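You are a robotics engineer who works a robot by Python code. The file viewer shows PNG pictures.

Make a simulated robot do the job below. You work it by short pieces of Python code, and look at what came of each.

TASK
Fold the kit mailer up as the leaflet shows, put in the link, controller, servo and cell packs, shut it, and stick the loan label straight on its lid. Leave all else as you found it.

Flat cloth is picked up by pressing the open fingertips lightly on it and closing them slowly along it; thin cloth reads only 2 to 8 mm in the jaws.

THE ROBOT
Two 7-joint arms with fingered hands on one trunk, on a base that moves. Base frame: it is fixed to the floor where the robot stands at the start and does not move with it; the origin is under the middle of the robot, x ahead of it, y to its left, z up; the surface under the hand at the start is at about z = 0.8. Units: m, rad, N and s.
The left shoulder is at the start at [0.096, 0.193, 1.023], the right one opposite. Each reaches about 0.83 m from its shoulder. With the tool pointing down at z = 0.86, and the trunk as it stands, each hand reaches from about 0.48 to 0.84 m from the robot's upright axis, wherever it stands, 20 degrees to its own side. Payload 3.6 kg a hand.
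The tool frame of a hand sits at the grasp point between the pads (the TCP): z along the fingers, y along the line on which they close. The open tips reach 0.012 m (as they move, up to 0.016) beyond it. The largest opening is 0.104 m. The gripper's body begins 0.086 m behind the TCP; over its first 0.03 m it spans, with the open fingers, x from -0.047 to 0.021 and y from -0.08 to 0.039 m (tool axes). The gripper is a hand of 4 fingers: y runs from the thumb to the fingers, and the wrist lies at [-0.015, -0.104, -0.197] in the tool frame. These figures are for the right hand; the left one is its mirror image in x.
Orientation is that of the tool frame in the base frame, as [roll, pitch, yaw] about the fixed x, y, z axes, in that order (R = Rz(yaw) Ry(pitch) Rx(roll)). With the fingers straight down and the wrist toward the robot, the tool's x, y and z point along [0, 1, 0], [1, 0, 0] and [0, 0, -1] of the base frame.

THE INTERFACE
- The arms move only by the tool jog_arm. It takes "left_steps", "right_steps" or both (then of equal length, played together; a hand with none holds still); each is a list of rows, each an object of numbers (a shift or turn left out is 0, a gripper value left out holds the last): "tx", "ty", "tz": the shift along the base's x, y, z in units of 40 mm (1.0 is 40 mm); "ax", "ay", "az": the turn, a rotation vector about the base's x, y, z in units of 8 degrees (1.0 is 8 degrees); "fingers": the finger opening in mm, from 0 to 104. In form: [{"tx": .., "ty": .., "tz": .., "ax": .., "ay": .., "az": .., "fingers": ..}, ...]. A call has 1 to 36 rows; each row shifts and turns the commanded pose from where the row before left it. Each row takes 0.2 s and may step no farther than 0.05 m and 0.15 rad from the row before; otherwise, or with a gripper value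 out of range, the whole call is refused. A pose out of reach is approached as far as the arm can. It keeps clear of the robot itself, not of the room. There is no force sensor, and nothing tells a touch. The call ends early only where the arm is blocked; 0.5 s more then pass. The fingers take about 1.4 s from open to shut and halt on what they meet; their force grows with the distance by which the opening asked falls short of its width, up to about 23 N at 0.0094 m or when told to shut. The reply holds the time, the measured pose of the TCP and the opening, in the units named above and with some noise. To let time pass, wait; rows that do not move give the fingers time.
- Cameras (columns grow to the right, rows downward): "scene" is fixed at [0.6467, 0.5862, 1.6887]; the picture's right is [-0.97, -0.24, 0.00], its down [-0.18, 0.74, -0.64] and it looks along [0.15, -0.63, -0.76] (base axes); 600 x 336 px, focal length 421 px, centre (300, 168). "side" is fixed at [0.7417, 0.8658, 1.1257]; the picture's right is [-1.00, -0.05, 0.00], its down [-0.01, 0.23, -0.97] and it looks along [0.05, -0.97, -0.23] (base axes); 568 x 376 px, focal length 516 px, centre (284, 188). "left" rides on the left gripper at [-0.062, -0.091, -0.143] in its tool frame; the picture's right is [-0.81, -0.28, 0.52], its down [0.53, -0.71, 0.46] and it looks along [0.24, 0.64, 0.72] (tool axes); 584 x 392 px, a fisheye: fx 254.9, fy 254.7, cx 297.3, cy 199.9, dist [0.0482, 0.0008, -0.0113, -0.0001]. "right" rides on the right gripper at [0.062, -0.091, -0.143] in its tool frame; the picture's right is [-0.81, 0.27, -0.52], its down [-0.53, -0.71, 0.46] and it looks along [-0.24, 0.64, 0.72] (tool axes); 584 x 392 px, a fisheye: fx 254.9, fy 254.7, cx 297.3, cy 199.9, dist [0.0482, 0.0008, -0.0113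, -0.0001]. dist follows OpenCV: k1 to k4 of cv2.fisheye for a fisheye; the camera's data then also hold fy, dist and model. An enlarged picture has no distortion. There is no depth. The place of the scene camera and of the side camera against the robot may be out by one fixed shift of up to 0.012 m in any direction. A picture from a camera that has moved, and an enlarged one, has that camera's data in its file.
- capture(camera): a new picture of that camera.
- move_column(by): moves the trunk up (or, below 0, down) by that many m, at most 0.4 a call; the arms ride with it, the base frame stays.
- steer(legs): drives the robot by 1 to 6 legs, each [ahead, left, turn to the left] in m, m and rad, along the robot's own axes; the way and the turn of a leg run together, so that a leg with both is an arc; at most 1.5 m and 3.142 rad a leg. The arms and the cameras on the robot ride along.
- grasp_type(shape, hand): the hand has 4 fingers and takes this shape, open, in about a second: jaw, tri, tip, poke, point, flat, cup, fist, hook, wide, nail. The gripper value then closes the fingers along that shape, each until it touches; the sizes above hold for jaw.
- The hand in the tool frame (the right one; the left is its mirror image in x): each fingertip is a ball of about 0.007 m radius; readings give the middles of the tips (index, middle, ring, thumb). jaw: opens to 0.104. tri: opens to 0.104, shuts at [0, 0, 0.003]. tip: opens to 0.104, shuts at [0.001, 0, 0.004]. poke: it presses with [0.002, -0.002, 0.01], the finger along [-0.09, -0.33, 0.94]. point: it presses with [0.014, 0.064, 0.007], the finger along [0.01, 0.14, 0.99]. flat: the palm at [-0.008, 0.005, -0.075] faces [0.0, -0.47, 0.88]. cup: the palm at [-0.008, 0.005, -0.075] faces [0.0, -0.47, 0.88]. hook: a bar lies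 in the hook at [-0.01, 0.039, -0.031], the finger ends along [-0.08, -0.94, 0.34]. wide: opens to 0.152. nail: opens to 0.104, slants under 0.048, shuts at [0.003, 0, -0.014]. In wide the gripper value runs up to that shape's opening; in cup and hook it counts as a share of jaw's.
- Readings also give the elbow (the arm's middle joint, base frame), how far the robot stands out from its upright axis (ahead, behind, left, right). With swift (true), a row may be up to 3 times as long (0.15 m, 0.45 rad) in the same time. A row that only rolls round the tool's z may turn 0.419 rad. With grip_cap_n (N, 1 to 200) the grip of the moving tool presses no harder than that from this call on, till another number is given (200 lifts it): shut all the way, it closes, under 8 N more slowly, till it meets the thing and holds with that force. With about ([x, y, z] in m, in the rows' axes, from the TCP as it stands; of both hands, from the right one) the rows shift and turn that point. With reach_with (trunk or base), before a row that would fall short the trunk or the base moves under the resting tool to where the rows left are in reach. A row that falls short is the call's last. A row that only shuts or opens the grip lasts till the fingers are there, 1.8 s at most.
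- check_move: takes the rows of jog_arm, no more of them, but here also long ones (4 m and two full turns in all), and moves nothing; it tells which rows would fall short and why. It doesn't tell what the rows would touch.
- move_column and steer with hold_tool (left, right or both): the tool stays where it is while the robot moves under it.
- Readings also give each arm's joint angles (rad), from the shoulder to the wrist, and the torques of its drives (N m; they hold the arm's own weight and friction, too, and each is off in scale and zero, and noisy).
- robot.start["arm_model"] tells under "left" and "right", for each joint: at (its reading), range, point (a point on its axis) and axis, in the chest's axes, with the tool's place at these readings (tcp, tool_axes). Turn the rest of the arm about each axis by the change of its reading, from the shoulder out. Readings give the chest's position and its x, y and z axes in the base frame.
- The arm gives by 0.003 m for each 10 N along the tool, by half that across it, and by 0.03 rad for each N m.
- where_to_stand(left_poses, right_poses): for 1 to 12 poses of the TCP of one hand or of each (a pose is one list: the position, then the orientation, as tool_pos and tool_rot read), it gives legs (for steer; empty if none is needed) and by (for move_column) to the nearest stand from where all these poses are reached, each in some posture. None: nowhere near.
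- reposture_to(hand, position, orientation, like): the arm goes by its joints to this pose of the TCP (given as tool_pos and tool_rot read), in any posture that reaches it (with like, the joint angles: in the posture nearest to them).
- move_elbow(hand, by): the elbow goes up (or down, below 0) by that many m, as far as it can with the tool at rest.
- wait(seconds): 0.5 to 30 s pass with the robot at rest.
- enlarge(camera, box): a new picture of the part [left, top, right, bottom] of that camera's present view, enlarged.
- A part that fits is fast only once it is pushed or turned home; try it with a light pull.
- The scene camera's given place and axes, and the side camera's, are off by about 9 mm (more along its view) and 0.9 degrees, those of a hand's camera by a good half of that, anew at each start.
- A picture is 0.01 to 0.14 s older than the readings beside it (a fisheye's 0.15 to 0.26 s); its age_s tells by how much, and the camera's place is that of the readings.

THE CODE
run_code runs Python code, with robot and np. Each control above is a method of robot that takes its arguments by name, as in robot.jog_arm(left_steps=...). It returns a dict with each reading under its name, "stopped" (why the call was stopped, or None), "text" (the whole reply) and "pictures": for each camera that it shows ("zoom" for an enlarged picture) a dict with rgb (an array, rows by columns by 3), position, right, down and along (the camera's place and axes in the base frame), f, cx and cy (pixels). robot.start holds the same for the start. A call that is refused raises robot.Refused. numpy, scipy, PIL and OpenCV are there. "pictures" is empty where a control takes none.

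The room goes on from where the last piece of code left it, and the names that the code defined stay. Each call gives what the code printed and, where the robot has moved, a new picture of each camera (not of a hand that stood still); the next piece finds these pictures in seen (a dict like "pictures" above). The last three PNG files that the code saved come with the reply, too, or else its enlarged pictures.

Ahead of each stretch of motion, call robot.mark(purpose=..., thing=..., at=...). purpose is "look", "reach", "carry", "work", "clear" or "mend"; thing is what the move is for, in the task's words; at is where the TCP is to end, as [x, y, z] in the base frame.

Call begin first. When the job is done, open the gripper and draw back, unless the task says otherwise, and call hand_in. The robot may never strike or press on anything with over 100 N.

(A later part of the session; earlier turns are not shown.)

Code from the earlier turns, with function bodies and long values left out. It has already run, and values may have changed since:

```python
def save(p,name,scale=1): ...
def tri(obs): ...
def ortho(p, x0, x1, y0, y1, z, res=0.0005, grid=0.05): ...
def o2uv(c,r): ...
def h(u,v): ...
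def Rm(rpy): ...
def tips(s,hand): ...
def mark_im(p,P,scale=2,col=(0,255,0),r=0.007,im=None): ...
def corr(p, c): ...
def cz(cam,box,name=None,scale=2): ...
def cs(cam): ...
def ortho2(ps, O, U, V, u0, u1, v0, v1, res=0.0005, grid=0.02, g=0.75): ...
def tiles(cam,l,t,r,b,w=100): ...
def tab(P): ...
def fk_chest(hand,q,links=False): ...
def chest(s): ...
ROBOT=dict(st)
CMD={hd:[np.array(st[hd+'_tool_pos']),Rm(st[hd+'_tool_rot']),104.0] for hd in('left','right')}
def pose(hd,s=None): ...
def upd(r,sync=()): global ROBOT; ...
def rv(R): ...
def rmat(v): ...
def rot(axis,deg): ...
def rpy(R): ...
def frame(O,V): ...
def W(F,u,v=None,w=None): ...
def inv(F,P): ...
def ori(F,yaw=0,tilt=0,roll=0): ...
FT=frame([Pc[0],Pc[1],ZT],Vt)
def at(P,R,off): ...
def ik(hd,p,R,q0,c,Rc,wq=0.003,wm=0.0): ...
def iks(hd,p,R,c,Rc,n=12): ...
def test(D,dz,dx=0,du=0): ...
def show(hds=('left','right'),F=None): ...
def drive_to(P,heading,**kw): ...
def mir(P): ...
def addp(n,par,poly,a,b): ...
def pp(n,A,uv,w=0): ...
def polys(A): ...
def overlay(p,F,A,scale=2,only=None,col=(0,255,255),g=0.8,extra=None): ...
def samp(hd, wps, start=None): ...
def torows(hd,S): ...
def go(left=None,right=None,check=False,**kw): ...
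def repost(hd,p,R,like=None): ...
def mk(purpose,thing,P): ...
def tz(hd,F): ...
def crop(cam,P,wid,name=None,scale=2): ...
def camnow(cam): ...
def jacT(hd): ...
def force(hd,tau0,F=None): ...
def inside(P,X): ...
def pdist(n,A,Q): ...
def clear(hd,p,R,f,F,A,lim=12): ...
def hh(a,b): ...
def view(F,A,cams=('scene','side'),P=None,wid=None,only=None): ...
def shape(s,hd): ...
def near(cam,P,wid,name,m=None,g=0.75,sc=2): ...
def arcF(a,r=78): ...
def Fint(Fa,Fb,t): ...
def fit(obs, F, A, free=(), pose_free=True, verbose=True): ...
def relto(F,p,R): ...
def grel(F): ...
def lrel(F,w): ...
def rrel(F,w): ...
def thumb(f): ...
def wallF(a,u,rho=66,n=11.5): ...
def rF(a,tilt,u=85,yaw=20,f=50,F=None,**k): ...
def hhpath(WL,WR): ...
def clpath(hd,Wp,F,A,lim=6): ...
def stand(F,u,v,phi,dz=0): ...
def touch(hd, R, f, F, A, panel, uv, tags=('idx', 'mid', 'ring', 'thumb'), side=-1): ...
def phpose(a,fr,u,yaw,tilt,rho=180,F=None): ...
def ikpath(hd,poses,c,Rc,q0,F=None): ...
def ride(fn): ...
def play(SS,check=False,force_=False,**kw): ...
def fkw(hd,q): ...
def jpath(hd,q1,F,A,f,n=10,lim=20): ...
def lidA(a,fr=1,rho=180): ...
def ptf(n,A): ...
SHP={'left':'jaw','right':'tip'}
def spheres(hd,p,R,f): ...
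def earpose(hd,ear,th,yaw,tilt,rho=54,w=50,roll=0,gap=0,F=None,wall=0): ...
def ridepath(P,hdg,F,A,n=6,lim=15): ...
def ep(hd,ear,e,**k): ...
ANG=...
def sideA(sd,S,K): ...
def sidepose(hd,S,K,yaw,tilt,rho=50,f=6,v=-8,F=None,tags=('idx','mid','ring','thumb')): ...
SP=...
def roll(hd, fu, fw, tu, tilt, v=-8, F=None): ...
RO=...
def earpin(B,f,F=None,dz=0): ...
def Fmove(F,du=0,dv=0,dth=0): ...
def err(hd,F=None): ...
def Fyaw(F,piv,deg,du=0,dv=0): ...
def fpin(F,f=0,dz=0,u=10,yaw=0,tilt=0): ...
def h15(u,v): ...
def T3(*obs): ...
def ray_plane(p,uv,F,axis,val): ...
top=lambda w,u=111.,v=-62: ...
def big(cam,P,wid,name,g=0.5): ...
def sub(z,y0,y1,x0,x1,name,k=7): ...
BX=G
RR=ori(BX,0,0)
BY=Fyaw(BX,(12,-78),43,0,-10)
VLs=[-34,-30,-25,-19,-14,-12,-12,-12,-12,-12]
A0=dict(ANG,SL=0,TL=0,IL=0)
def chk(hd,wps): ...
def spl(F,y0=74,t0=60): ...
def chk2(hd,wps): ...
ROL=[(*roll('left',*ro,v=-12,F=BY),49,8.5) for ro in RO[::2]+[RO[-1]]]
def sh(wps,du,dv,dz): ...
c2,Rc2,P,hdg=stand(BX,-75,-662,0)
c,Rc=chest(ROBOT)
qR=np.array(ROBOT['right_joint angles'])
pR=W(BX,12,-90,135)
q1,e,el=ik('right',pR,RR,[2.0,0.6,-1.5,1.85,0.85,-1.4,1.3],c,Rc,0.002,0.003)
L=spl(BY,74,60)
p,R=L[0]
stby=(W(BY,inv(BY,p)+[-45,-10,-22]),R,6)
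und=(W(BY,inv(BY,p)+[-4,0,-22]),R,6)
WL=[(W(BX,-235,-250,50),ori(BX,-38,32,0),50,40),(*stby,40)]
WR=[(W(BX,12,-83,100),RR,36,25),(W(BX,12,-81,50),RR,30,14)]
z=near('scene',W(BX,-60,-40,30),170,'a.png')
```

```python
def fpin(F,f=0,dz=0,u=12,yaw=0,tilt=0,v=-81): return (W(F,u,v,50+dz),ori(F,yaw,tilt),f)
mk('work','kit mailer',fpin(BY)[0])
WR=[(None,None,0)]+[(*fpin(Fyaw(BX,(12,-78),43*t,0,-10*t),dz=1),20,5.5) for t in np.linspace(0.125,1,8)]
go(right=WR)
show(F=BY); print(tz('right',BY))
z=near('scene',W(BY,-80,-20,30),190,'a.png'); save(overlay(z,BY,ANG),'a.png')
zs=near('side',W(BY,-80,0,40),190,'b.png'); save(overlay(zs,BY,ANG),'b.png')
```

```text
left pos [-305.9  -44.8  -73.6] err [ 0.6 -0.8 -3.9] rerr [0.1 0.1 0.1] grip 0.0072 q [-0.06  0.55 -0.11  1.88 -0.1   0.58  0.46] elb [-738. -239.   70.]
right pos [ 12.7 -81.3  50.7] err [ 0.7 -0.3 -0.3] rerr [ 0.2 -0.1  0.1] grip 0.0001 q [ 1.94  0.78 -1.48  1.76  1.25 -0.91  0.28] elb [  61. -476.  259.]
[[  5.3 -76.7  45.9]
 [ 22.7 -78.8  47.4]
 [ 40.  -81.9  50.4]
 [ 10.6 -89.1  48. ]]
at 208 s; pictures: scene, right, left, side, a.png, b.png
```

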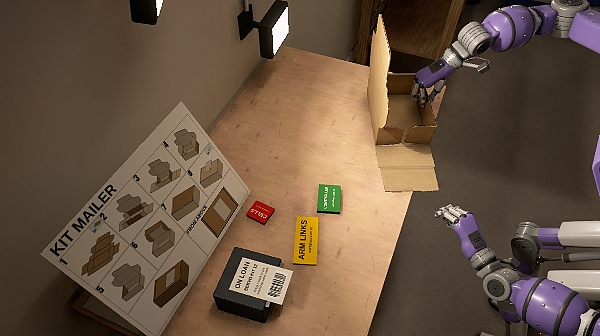

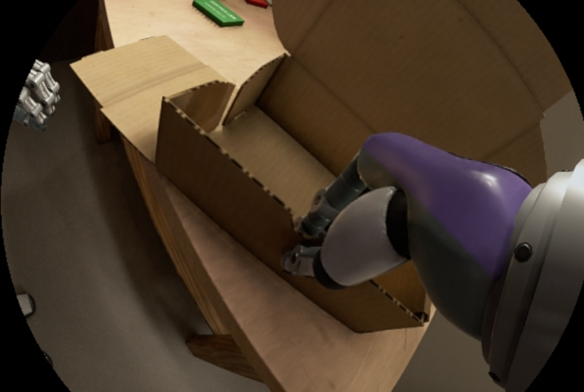

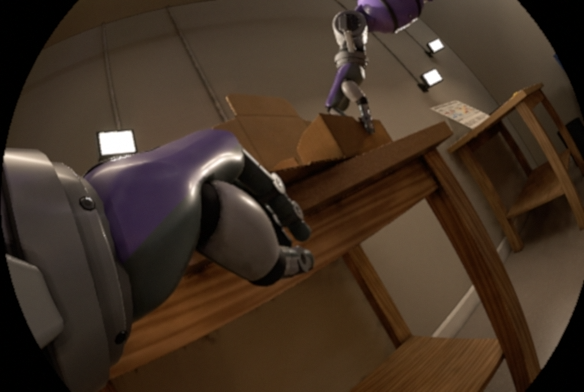

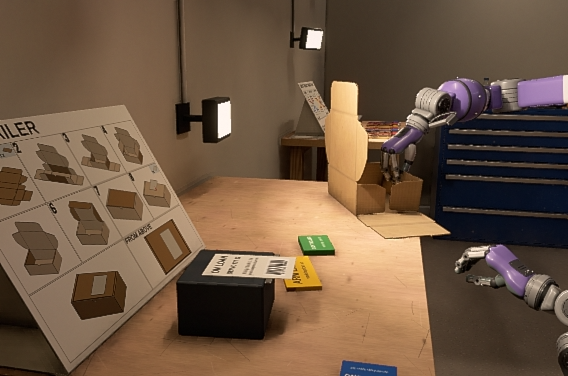

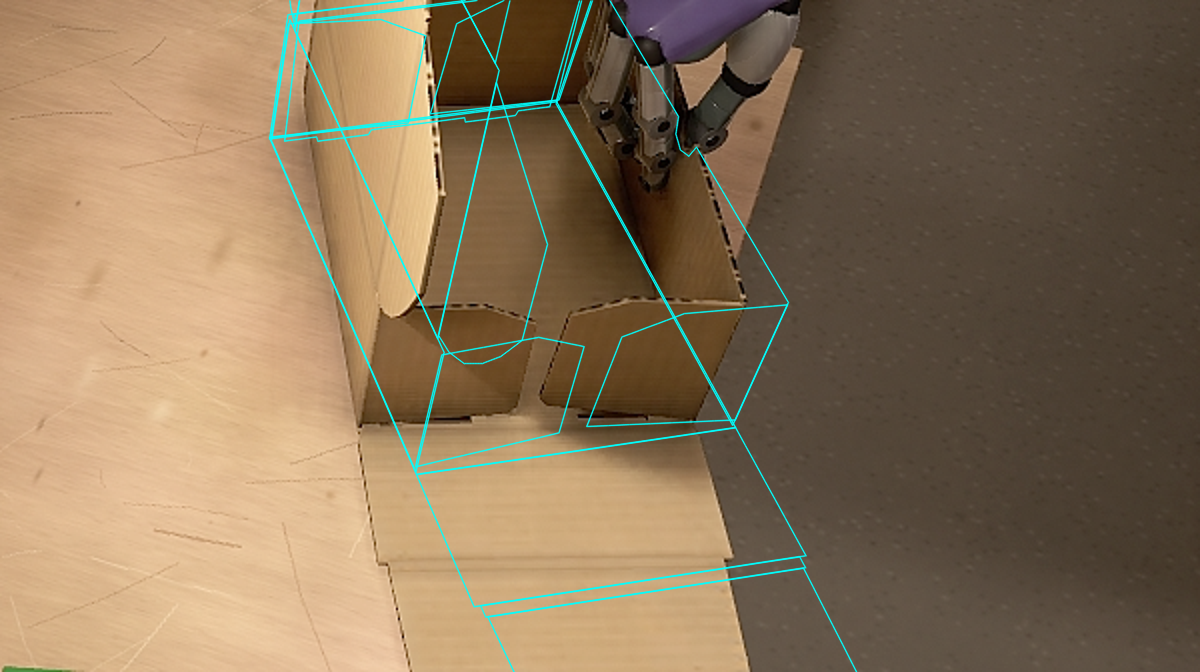

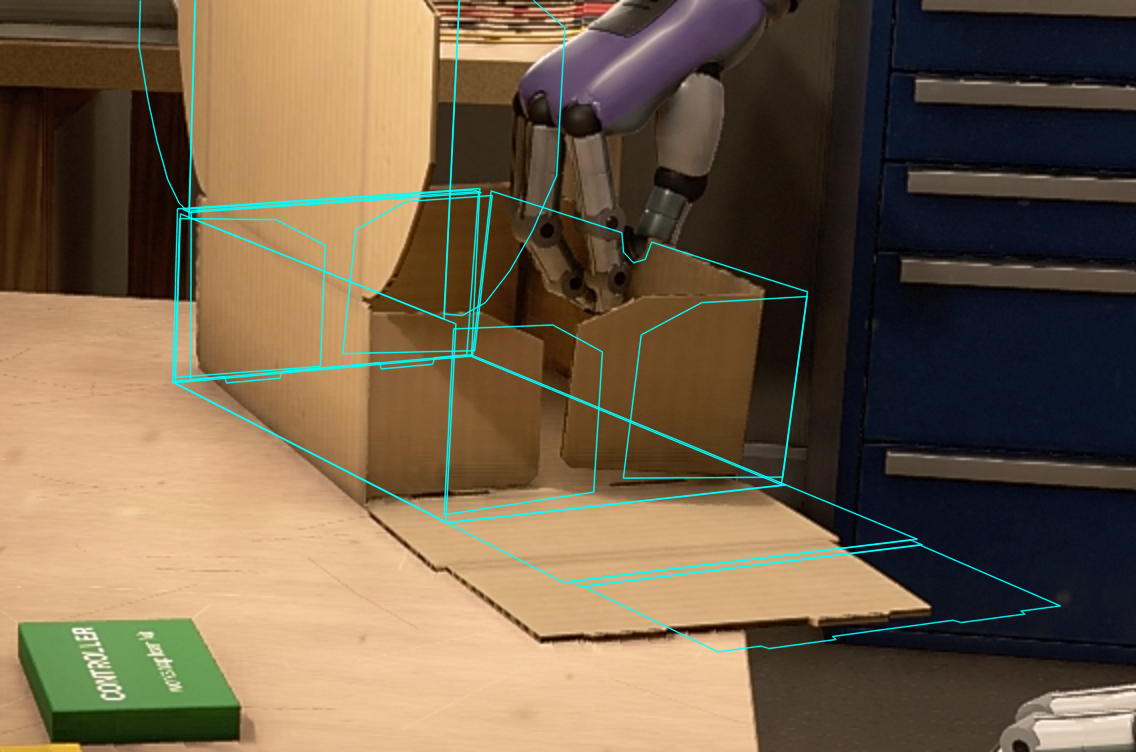

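```python
obs=[(z,'SL',(-118,77),(359,427)),(z,'SL',(-197,77),(378,563)),(z,'SL',(-197,-77),(734,557)),(z,'F',(-116,-155),(745,300)),
(zs,'SL',(-197,77),(437,568)),(zs,'IL',(-280,71),(541,636)),(zs,'IL',(-280,-71),(930,608)),(zs,'F',(-116,-155),(763,287)),(zs,'SL',(-197,-77),(837,538)),
(zs,'eBL',(-188,136),(543,341)),(z,'eBL',(-188,136),(535,325)),(zs,'eFL',(-188,-137),(579,323)),(z,'eFL',(-188,-137),(570,313))]
G,A2=fit(obs,BY,dict(ANG,SL=0,TL=0,IL=0),['F','B','eBL','eFL','SL'])
print(inv(FT,W(G,[[-118,-77,0],[-280,-71,0],[-283,0,0],[-280,71,0]])).round().tolist(), inv(G,pose('right')[0]).round(1))
for v0 in(-34,-45,-52):
    VLs[0]=v0; p,R=spl(G,70,60)[0]; u2=(W(G,inv(G,p)+[-4,0,-22]),R,6); print(v0,clear('left',*u2,G,A0,20),'|',clear('left',p,R,6,G,A0,20))
```

```text
fit [ 16.4  -3.1 -10.3  85.6  88.7  92.5  95.4   0.2] res mm [ 0.1  0.7  1.9 -1.9 -2.  -0.5  0.   1.   0.6 -1.6  0.8 -0.6  0.7  1.3
 -0.4  2.4 -1.5  1.7 -0.7  0.5 -0.2  0.4 -0.1  1.4  1.1 -0.5] table [-221.5  114.2    2.5] 23.6
[[-299.0, -4.0, 2.0], [-450.0, -63.0, 2.0], [-481.0, 1.0, 2.0], [-506.0, 67.0, 2.0]] [ 10.4 -77.6  50.7]
-34 idx-IL:5 mid-IL:2 ring-IL:9 ring-table:-8 | idx-IL:-9 mid-IL:-8 ring-IL:-8 ring-table:-8
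-45 idx-IL:6 mid-IL:2 ring-IL:7 ring-table:2 | idx-IL:-9 mid-IL:-8 ring-IL:-8 ring-table:0
-52 idx-IL:6 mid-IL:2 ring-IL:7 ring-table:8 | idx-IL:-9 mid-IL:-8 ring-IL:-10 ring-table:6
at 208 s; pictures: none, as the robot has not moved
```

```python
p0,R0r,_=CMD['right']; d=-0.018*FT['M'][:,1]
tauR=np.array(ROBOT['right_joint torques'])
mk('work','kit mailer',p0+d-[0,0,0.006])
go(right=[(p0+d,rot([0,0,1],6)@R0r,0,8,3),(p0+d-[0,0,0.006],None,0,3)])
show(F=G); print(tz('right',G),force('right',tauR,G))
z=near('scene',W(G,-110,-20,30),190,'a.png')
zs=near('side',W(G,-110,-20,40),190,'b.png')
```

```text
left pos [-309.8 -100.3  -73.9] err [ 0.5 -2.3 -4.2] rerr [0.2 0.1 0.3] grip 0.0072 q [-0.06  0.56 -0.1   1.9  -0.1   0.57  0.46] elb [-700. -364.   68.]
right pos [  0.2 -93.9  47.6] err [-2.2  0.   2.6] rerr [ 0.3 -0.   0.2] grip 0.0001 q [ 1.94  0.82 -1.47  1.8   1.33 -0.91  0.15] elb [ 136. -467.  254.]
[[  -8.2  -91.5   42.8]
 [   9.1  -88.6   44.3]
 [  26.6  -86.7   47.3]
 [   0.8 -102.5   44.7]] [-0.8  1.9 -8.2]
at 210 s; pictures: scene, right, side, a.png, b.png
```

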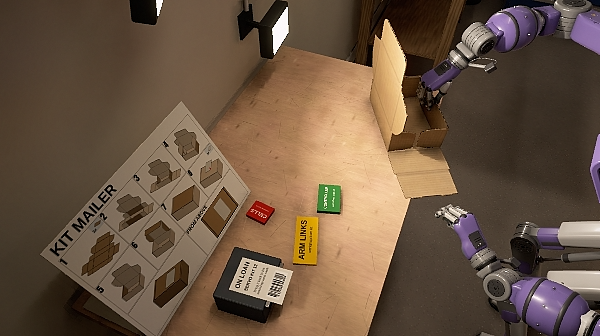

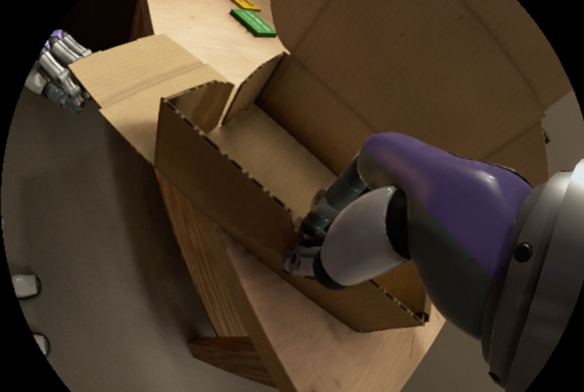

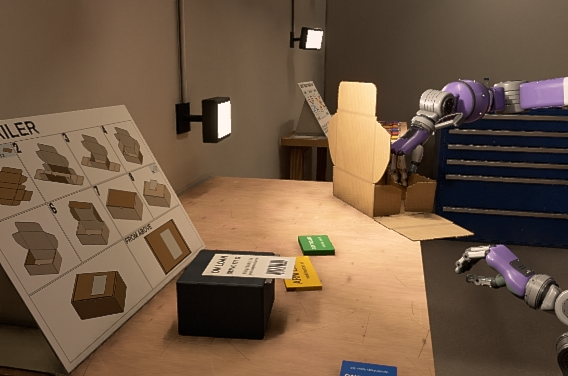

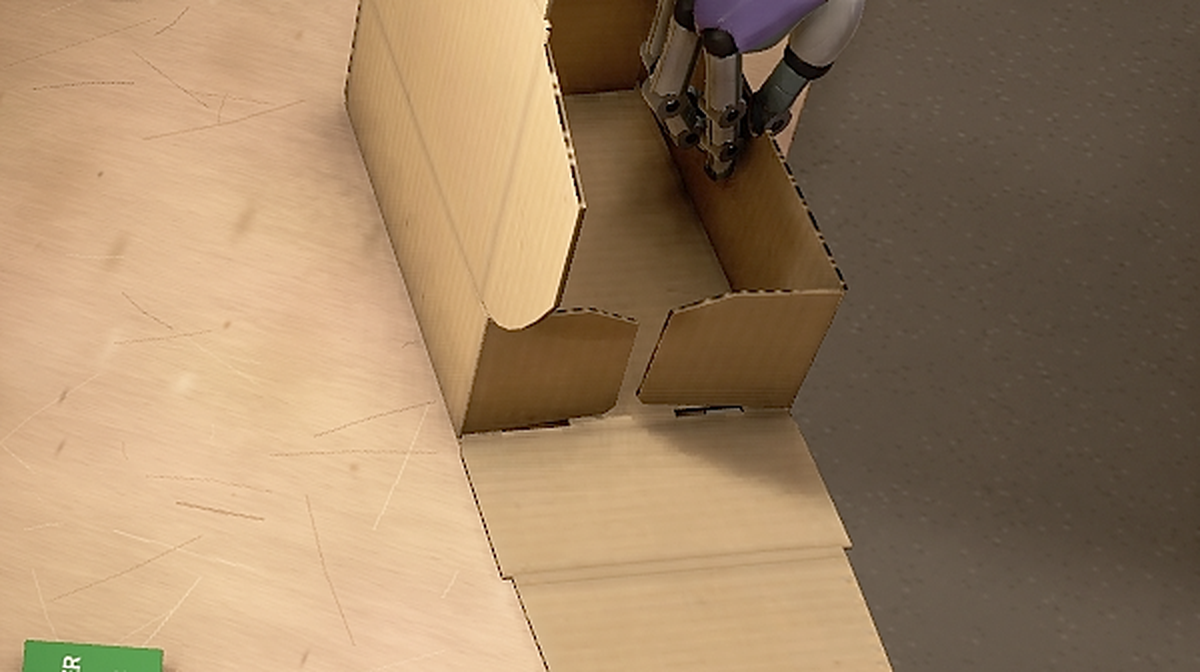

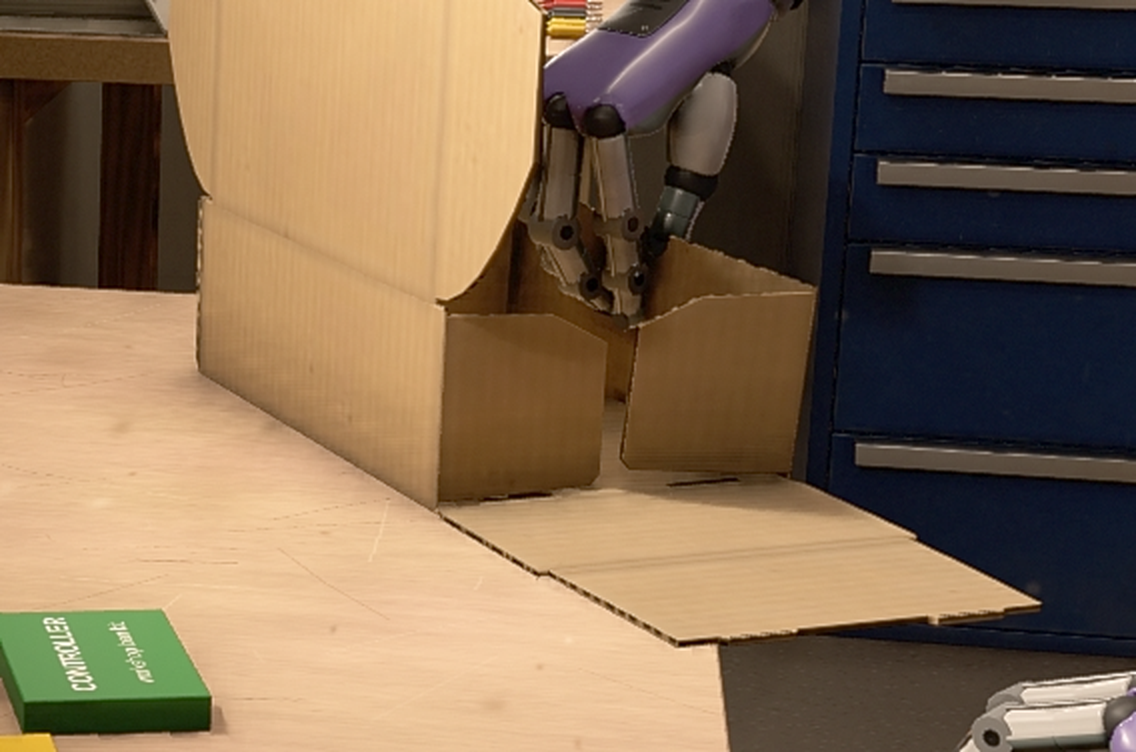

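```python
obs=[(z,'SL',(-118,77),(461,436)),(z,'SL',(-197,77),(503,577)),(z,'SL',(-197,-77),(852,546)),(z,'F',(-116,-155),(844,288)),(z,'SL',(-118,-77),(792,412)),
(zs,'SL',(-197,77),(539,572)),(zs,'IL',(-280,71),(679,641)),(zs,'IL',(-280,-71),(1041,603)),(zs,'F',(-116,-155),(816,288)),(zs,'SL',(-197,-77),(915,535)),
(zs,'eBL',(-188,136),(607,341)),(z,'eBL',(-188,136),(638,323)),(zs,'eFL',(-188,-137),(637,326)),(z,'eFL',(-188,-137),(671,311))]
BY,A2=fit(obs,G,dict(ANG,SL=0,TL=0,IL=0),['F','B','eBL','eFL','SL'])
BX0=BX; BX=BY; ANG.update({k:float(A2[k]) for k in ['F','B','eBL','eFL']}); A0=dict(ANG,SL=0,TL=0,IL=0)
print(inv(FT,W(BX,[[-118,-77,0],[-118,-12,0],[-280,-71,0],[-283,0,0],[-280,71,0],[12,-78,0]])).round().tolist(), inv(BX,pose('right')[0]).round(1))
VLs=[-36,-32,-26,-19,-14,-12,-12,-12,-12,-12]
L=spl(BX,72,60); p,R=L[0]; und=(W(BX,inv(BX,p)+[-4,0,-22]),R,6)
print(clear('left',*und,BX,A0,20),'|',clear('left',p,R,6,BX,A0,20))
ROL=[(*roll('left',*ro,v=-12,F=BX),49,8.5) for ro in RO[::2]+[RO[-1]]]
print(chk2('left',[(*und,49,8.5)]+[(*l,6,49,8.5) for l in L]+ROL))
print(chk2('left',[(*und,20,8.5)]+[(*l,6,20,4) for l in L[:7]]))
print([hh(w[:3],tuple(CMD['right'])) for w in [(*L[-2],6),(*L[-1],6)]+ROL[:3]])
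```

```text
fit [-17.7 -21.    5.5  86.8  89.3  94.   96.1  -0. ] res mm [ 0.4  1.7  1.3 -1.4 -1.  -0.4  0.4  0.1 -0.   0.6  0.4 -1.  -0.6 -0.1
  0.3  0.8 -0.5 -0.7 -0.6  0.4 -0.4  0.1 -0.   0.3  0.2  0.5  0.1 -0.3] table [-229.3   87.9    2.5] 29.1
[[-295.0, -37.0, 2.0], [-327.0, 20.0, 2.0], [-439.0, -110.0, 2.0], [-477.0, -50.0, 2.0], [-508.0, 14.0, 2.0], [-181.0, 26.0, 2.0]] [ 10.9 -74.3  47.6]
idx-IL:5 mid-IL:2 ring-IL:8 | idx-IL:-9 mid-IL:-8 ring-IL:-8
22 every row is in reach
22 every row is in reach
['idx/idx:43', 'idx/idx:28', 'idx/idx:23', 'idx/idx:29', 'idx/idx:40']
at 210 s; pictures: scene, side
```

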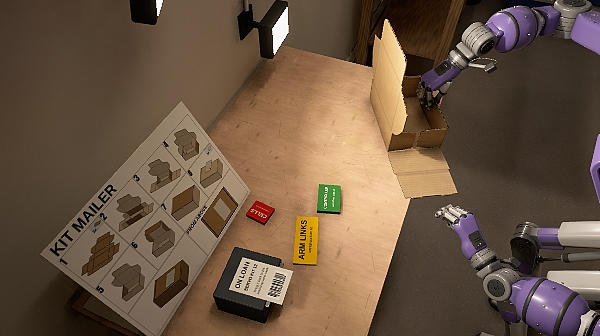

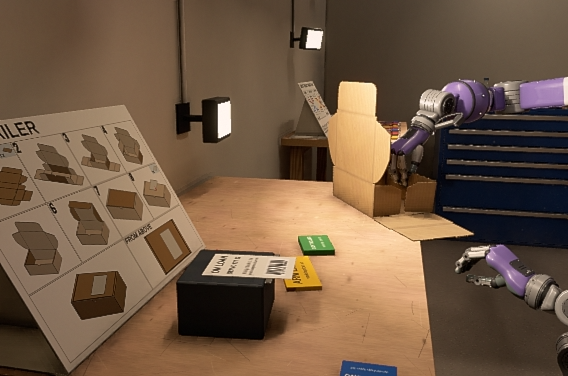

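```python
mk('work','left side wall of the kit mailer',L[3][0])
go(left=[(*und,20,6)]+[(*l,6,18,4) for l in L[:4]])
show(F=BX); print(tz('right',BX),force('right',tauR,BX))
z=near('scene',W(BX,-110,-20,50),190,'a.png'); save(overlay(z,BX,sideA('L',*SP[3][:2])),'a.png')
zs=near('side',W(BX,-110,-20,60),190,'b.png'); save(overlay(zs,BX,sideA('L',*SP[3][:2])),'b.png')
print(chk2('left',[(*l,6,18,4) for l in L[4:]]+ROL))
```

```text
left pos [-226.6  -19.3   85.8] err [ 0.7 -0.3 -3.8] rerr [0.2 0.  0.4] grip 0.0071 q [ 0.28  1.06 -0.18  2.3   0.08  0.05  0.8 ] elb [-725. -121.  141.]
right pos [ 10.7 -74.1  47.6] err [-2.4  0.4  2.6] rerr [0.3 0.  0.2] grip 0.0001 q [ 1.94  0.82 -1.47  1.8   1.33 -0.91  0.15] elb [ 110. -459.  254.]
[[  2.6 -71.   42.8]
 [ 20.1 -69.7  44.3]
 [ 37.8 -68.5  46.8]
 [ 10.6 -80.5  44.2]] [ 1.1  0.4 -8.1]
25 every row is in reach
at 213 s; pictures: scene, left, side, a.png, b.png
```

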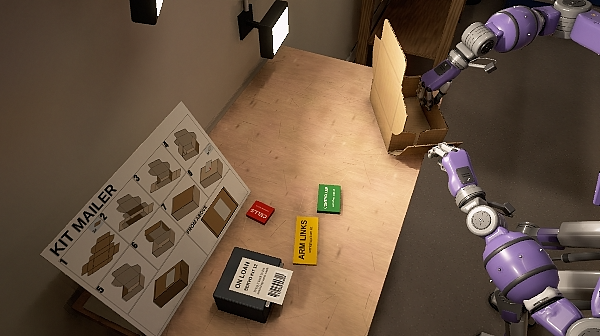

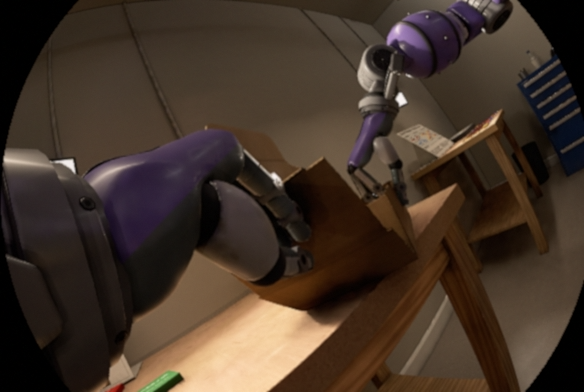

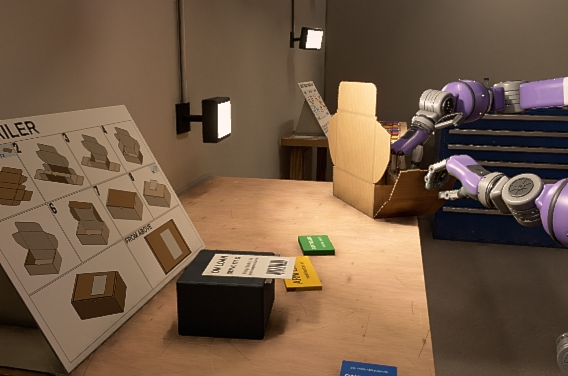

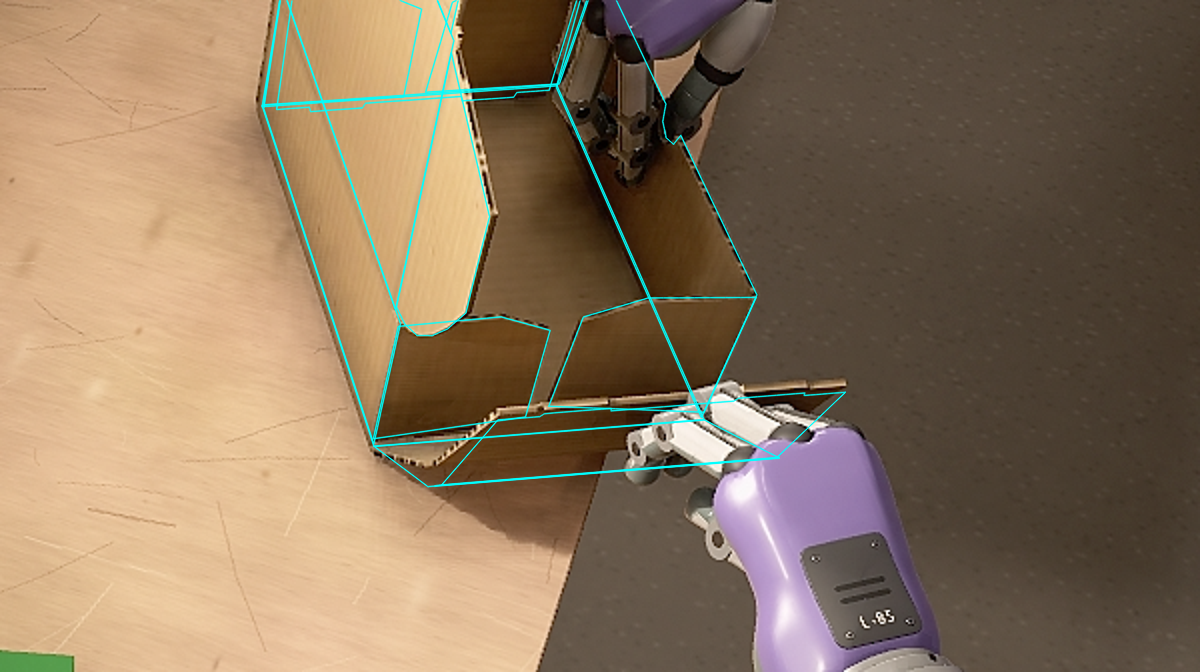

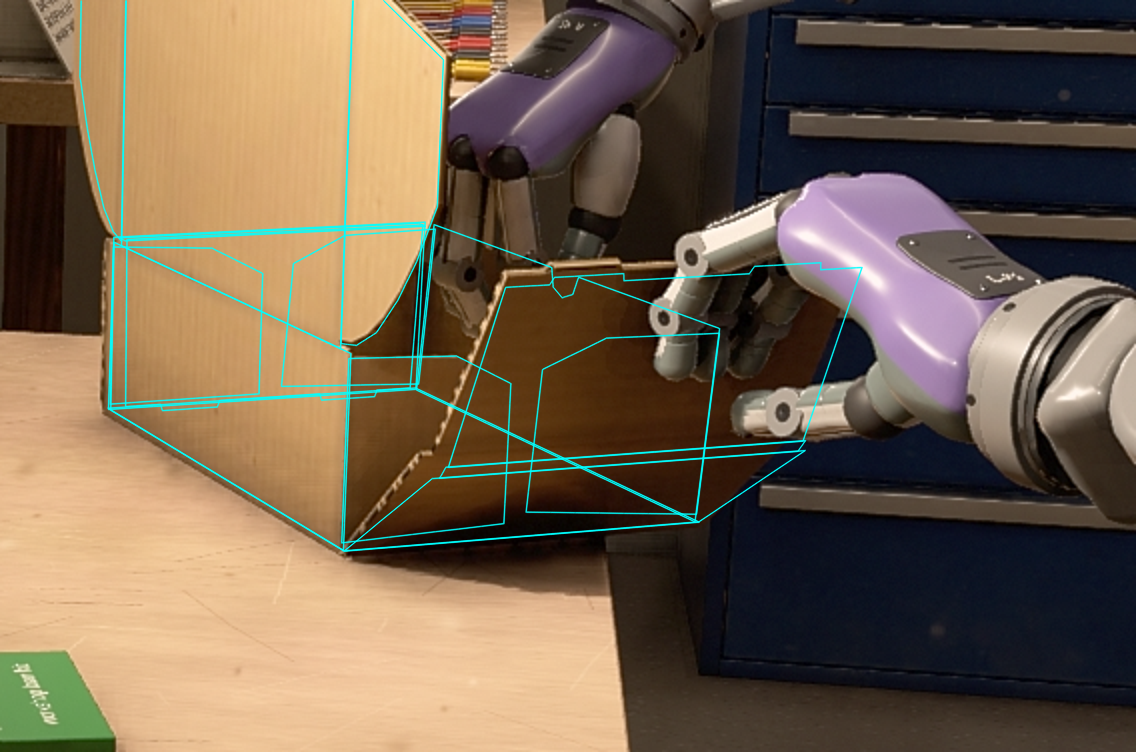

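```python
mk('work','left side wall of the kit mailer',L[7][0])
go(left=[(*l,6,16,4) for l in L[4:8]])
show(F=BX); print(tz('right',BX),force('right',tauR,BX))
z=near('scene',W(BX,-80,-10,70),150,'a.png'); save(overlay(z,BX,sideA('L',*SP[7][:2])),'a.png')
zs=near('side',W(BX,-80,-10,70),150,'b.png'); save(overlay(zs,BX,sideA('L',*SP[7][:2])),'b.png')
print(chk2('left',[(*l,6,18,4) for l in L[8:]]+ROL))
```

```text
left pos [-83.3 -13.  125.1] err [-0.4 -1.  -1.4] rerr [ 0.5 -0.  -0.1] grip 0.0071 q [ 2.    0.94 -1.58  2.05  0.89 -0.39  0.59] elb [-559.   34.  270.]
right pos [ 10.7 -74.1  47.5] err [-2.4  0.4  2.5] rerr [0.3 0.  0.2] grip 0.0001 q [ 1.94  0.82 -1.47  1.8   1.33 -0.91  0.15] elb [ 110. -459.  254.]
[[  2.6 -71.   42.7]
 [ 20.9 -68.2  45.9]
 [ 37.9 -68.2  47.1]
 [ 10.6 -80.5  44.1]] [ 0.7  0.4 -8.1]
14 every row is in reach
at 215 s; pictures: scene, left, side, a.png, b.png
```

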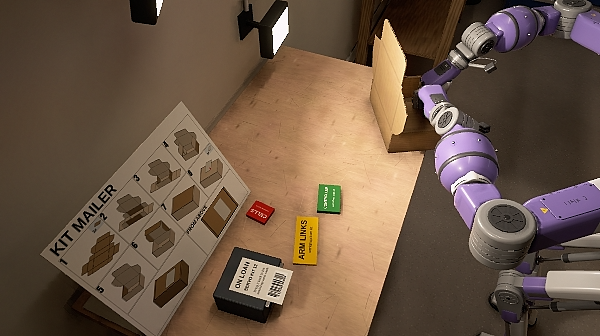

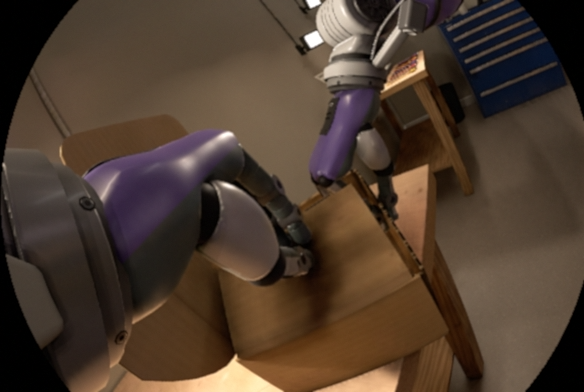

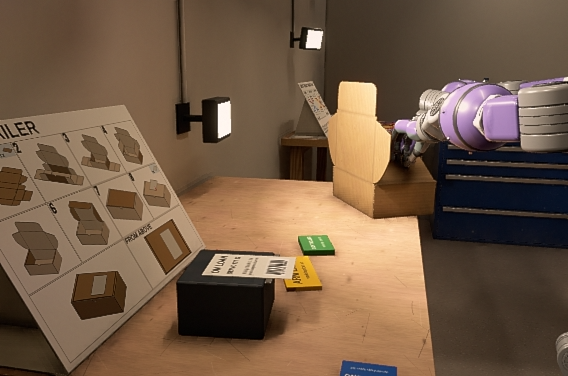

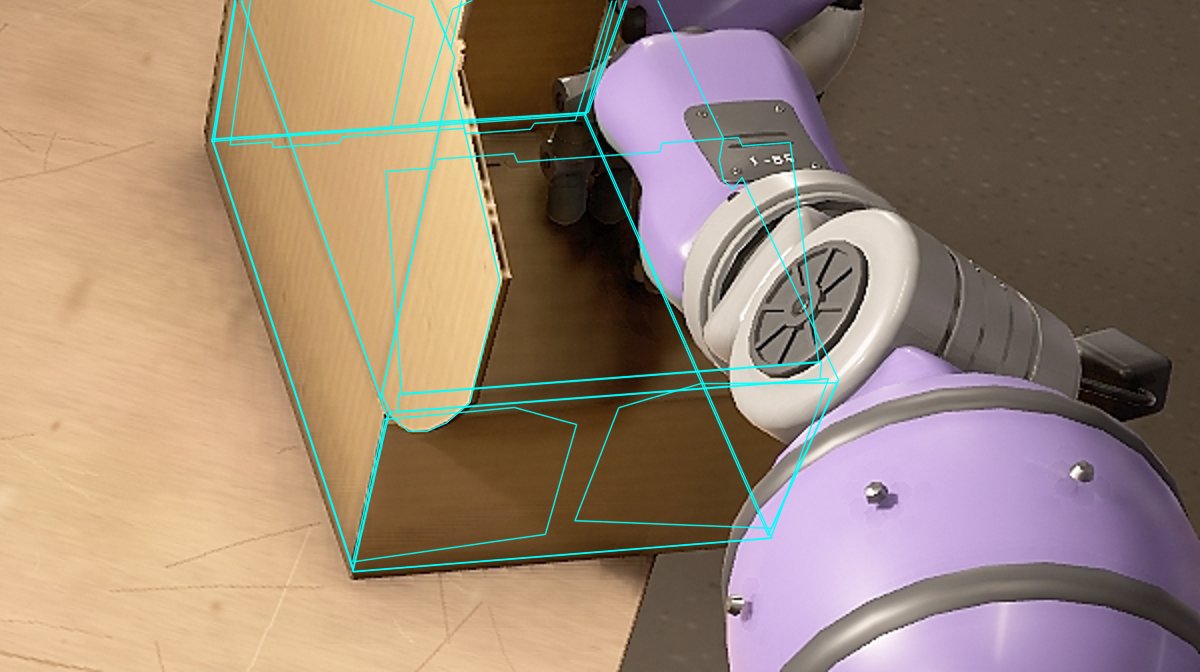

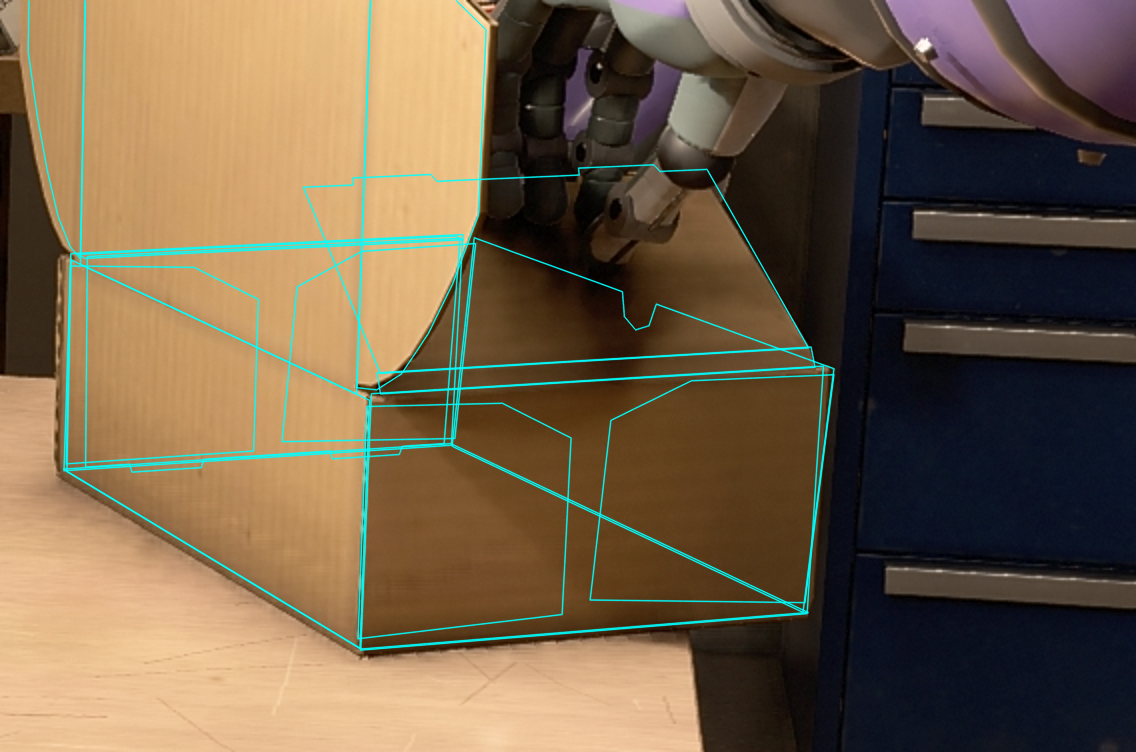

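```python
mk('work','left side wall of the kit mailer',L[9][0])
go(left=[(*l,6,9,4) for l in L[8:]])
show(F=BX); print(tz('left',BX),force('right',tauR,BX))
zl=near('left',W(BX,-114,-74,80),60,'a.png',g=0.6)
zr=near('right',W(BX,-100,-70,80),110,'b.png',g=0.6)
z=near('scene',W(BX,-80,-10,70),130,'c.png',g=0.6)
```

```text
left pos [-61.5 -12.4  96.3] err [ 0.8 -0.4 -2.7] rerr [ 0.2 -0.2 -0.4] grip 0.0076 q [ 2.23  0.7  -1.77  1.85  1.31 -0.63  0.39] elb [-483.   39.  318.]
right pos [ 10.7 -74.2  47.5] err [-2.4  0.3  2.5] rerr [0.3 0.  0.2] grip 0.0001 q [ 1.94  0.82 -1.47  1.8   1.33 -0.91  0.15] elb [ 110. -459.  254.]
[[-50.8 -18.6  94.3]
 [-51.   -0.8  93.9]
 [-50.2  14.7  97.2]
 [-70.8 -12.6  90.9]] [ 1.3 -0.8 -7. ]
at 217 s; pictures: scene, left, side, a.png, b.png, c.png
```

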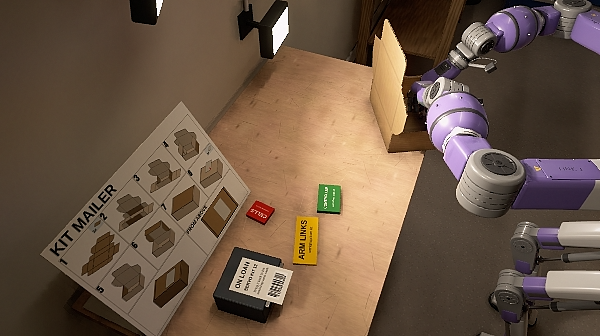

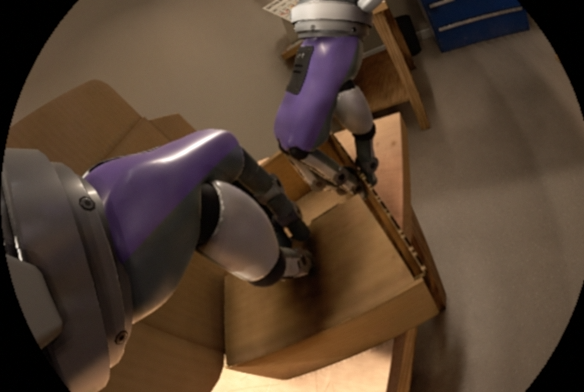

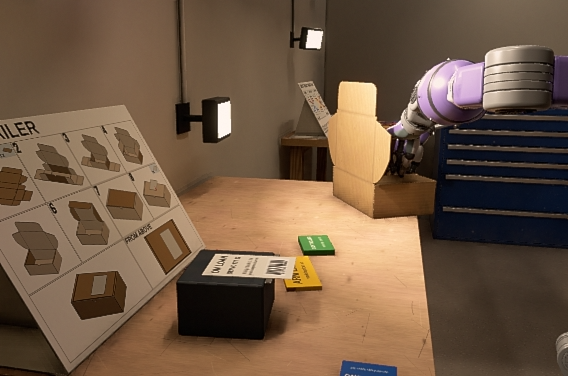

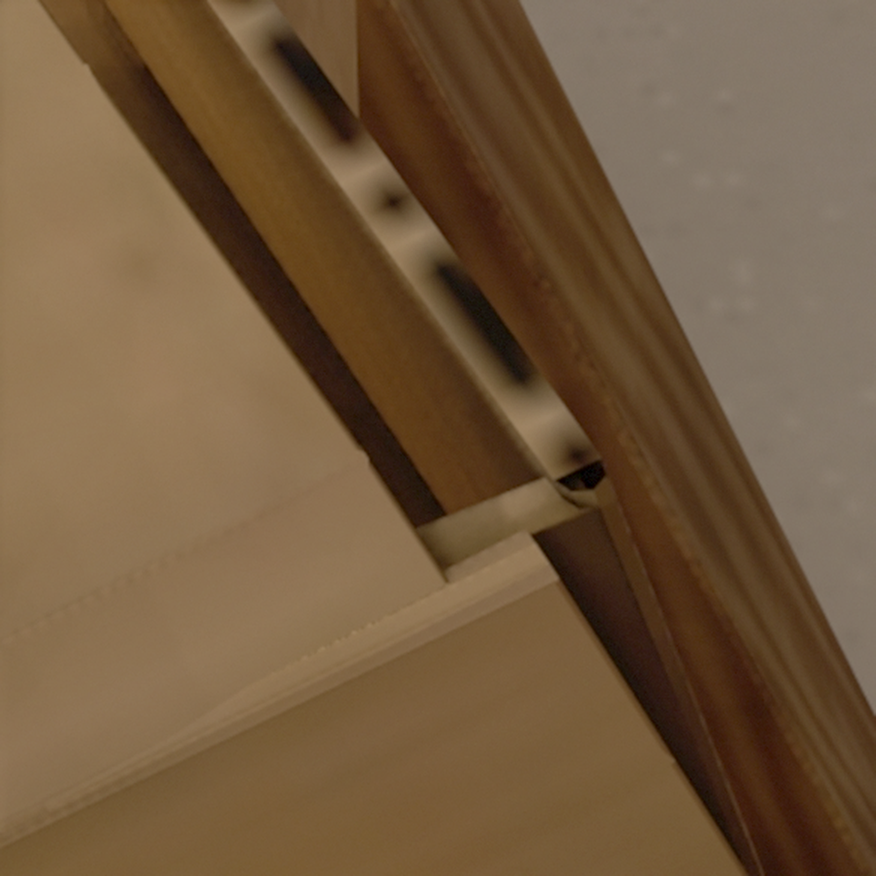

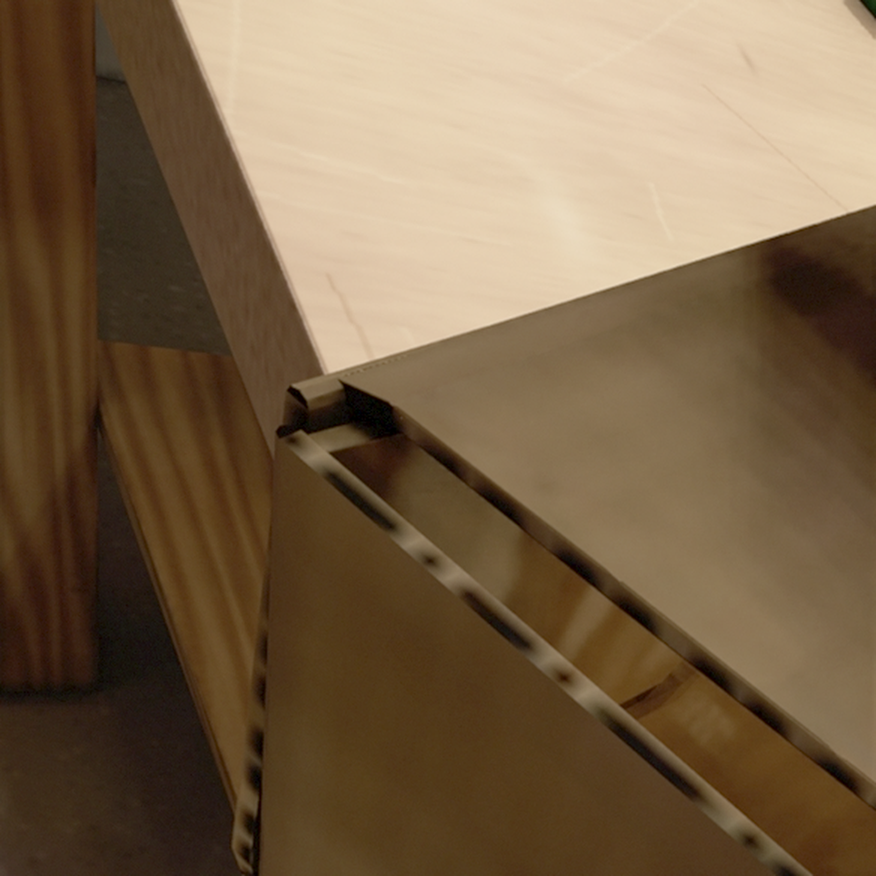

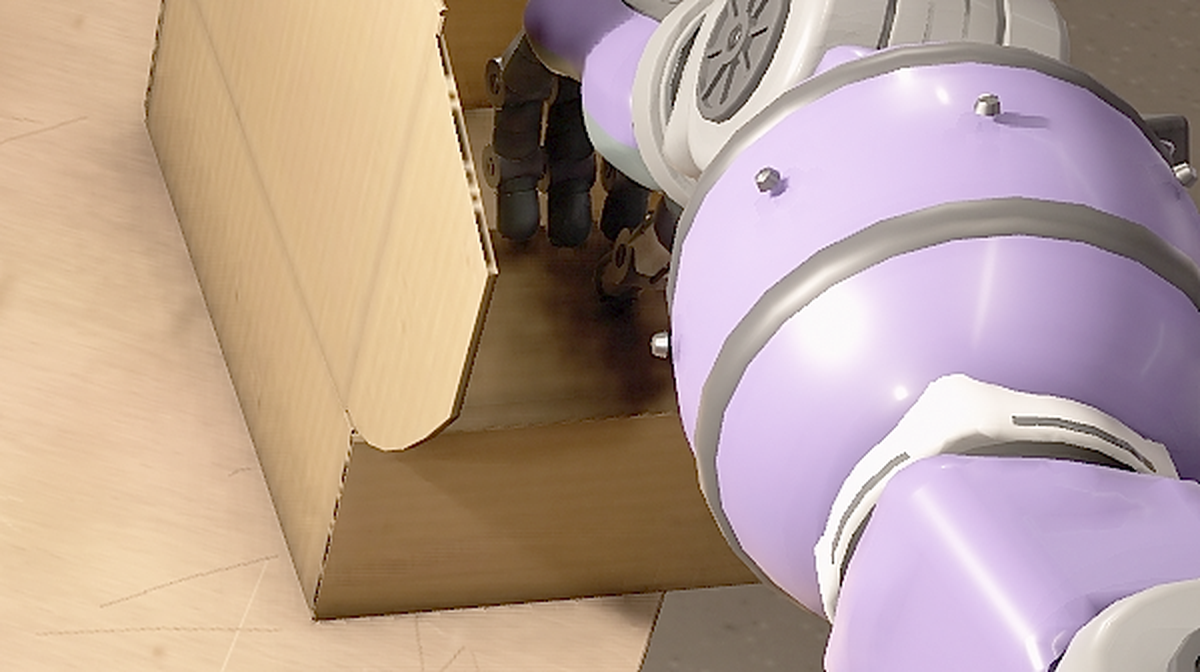

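```python
tauL=np.array(ROBOT['left_joint torques'])
rl=lambda *a: roll('left',*a,v=-12,F=BX)
WL=[(*rl(*ro),6,4) for ro in RO[:5]]+[(*rl(*ro),6,4) for ro in RO[5:8]]
mk('work','left side wall of the kit mailer',WL[-1][0])
go(left=WL)
show(F=BX); print(tz('left',BX),force('left',tauL,BX),force('right',tauR,BX))
zl=near('left',W(BX,-114,-74,80),60,'a.png',g=0.6)
zr=near('right',W(BX,-90,-40,60),140,'b.png',g=0.6)
z=near('scene',W(BX,-80,-10,70),130,'c.png',g=0.6)
```

```text
left pos [-98.  -12.5  59.5] err [-0.  -0.5 -2. ] rerr [ 0.2 -0.1 -0.1] grip 0.0568 q [ 2.17  0.78 -1.81  1.92  1.22 -0.61  0.41] elb [-508.   42.  300.]
right pos [ 10.7 -74.2  47.4] err [-2.4  0.3  2.4] rerr [0.3 0.  0.2] grip 0.0001 q [ 1.93  0.82 -1.48  1.8   1.33 -0.9   0.15] elb [ 108. -457.  257.]
[[ -61.8  -18.7   60. ]
 [ -63.2   -1.7   60.7]
 [ -61.9   14.5   63.2]
 [-134.1  -12.9   51.5]] [-1.5 -1.3  0. ] [ 1.5  0.6 -7.8]
at 221 s; pictures: scene, left, side, a.png, b.png, c.png
```

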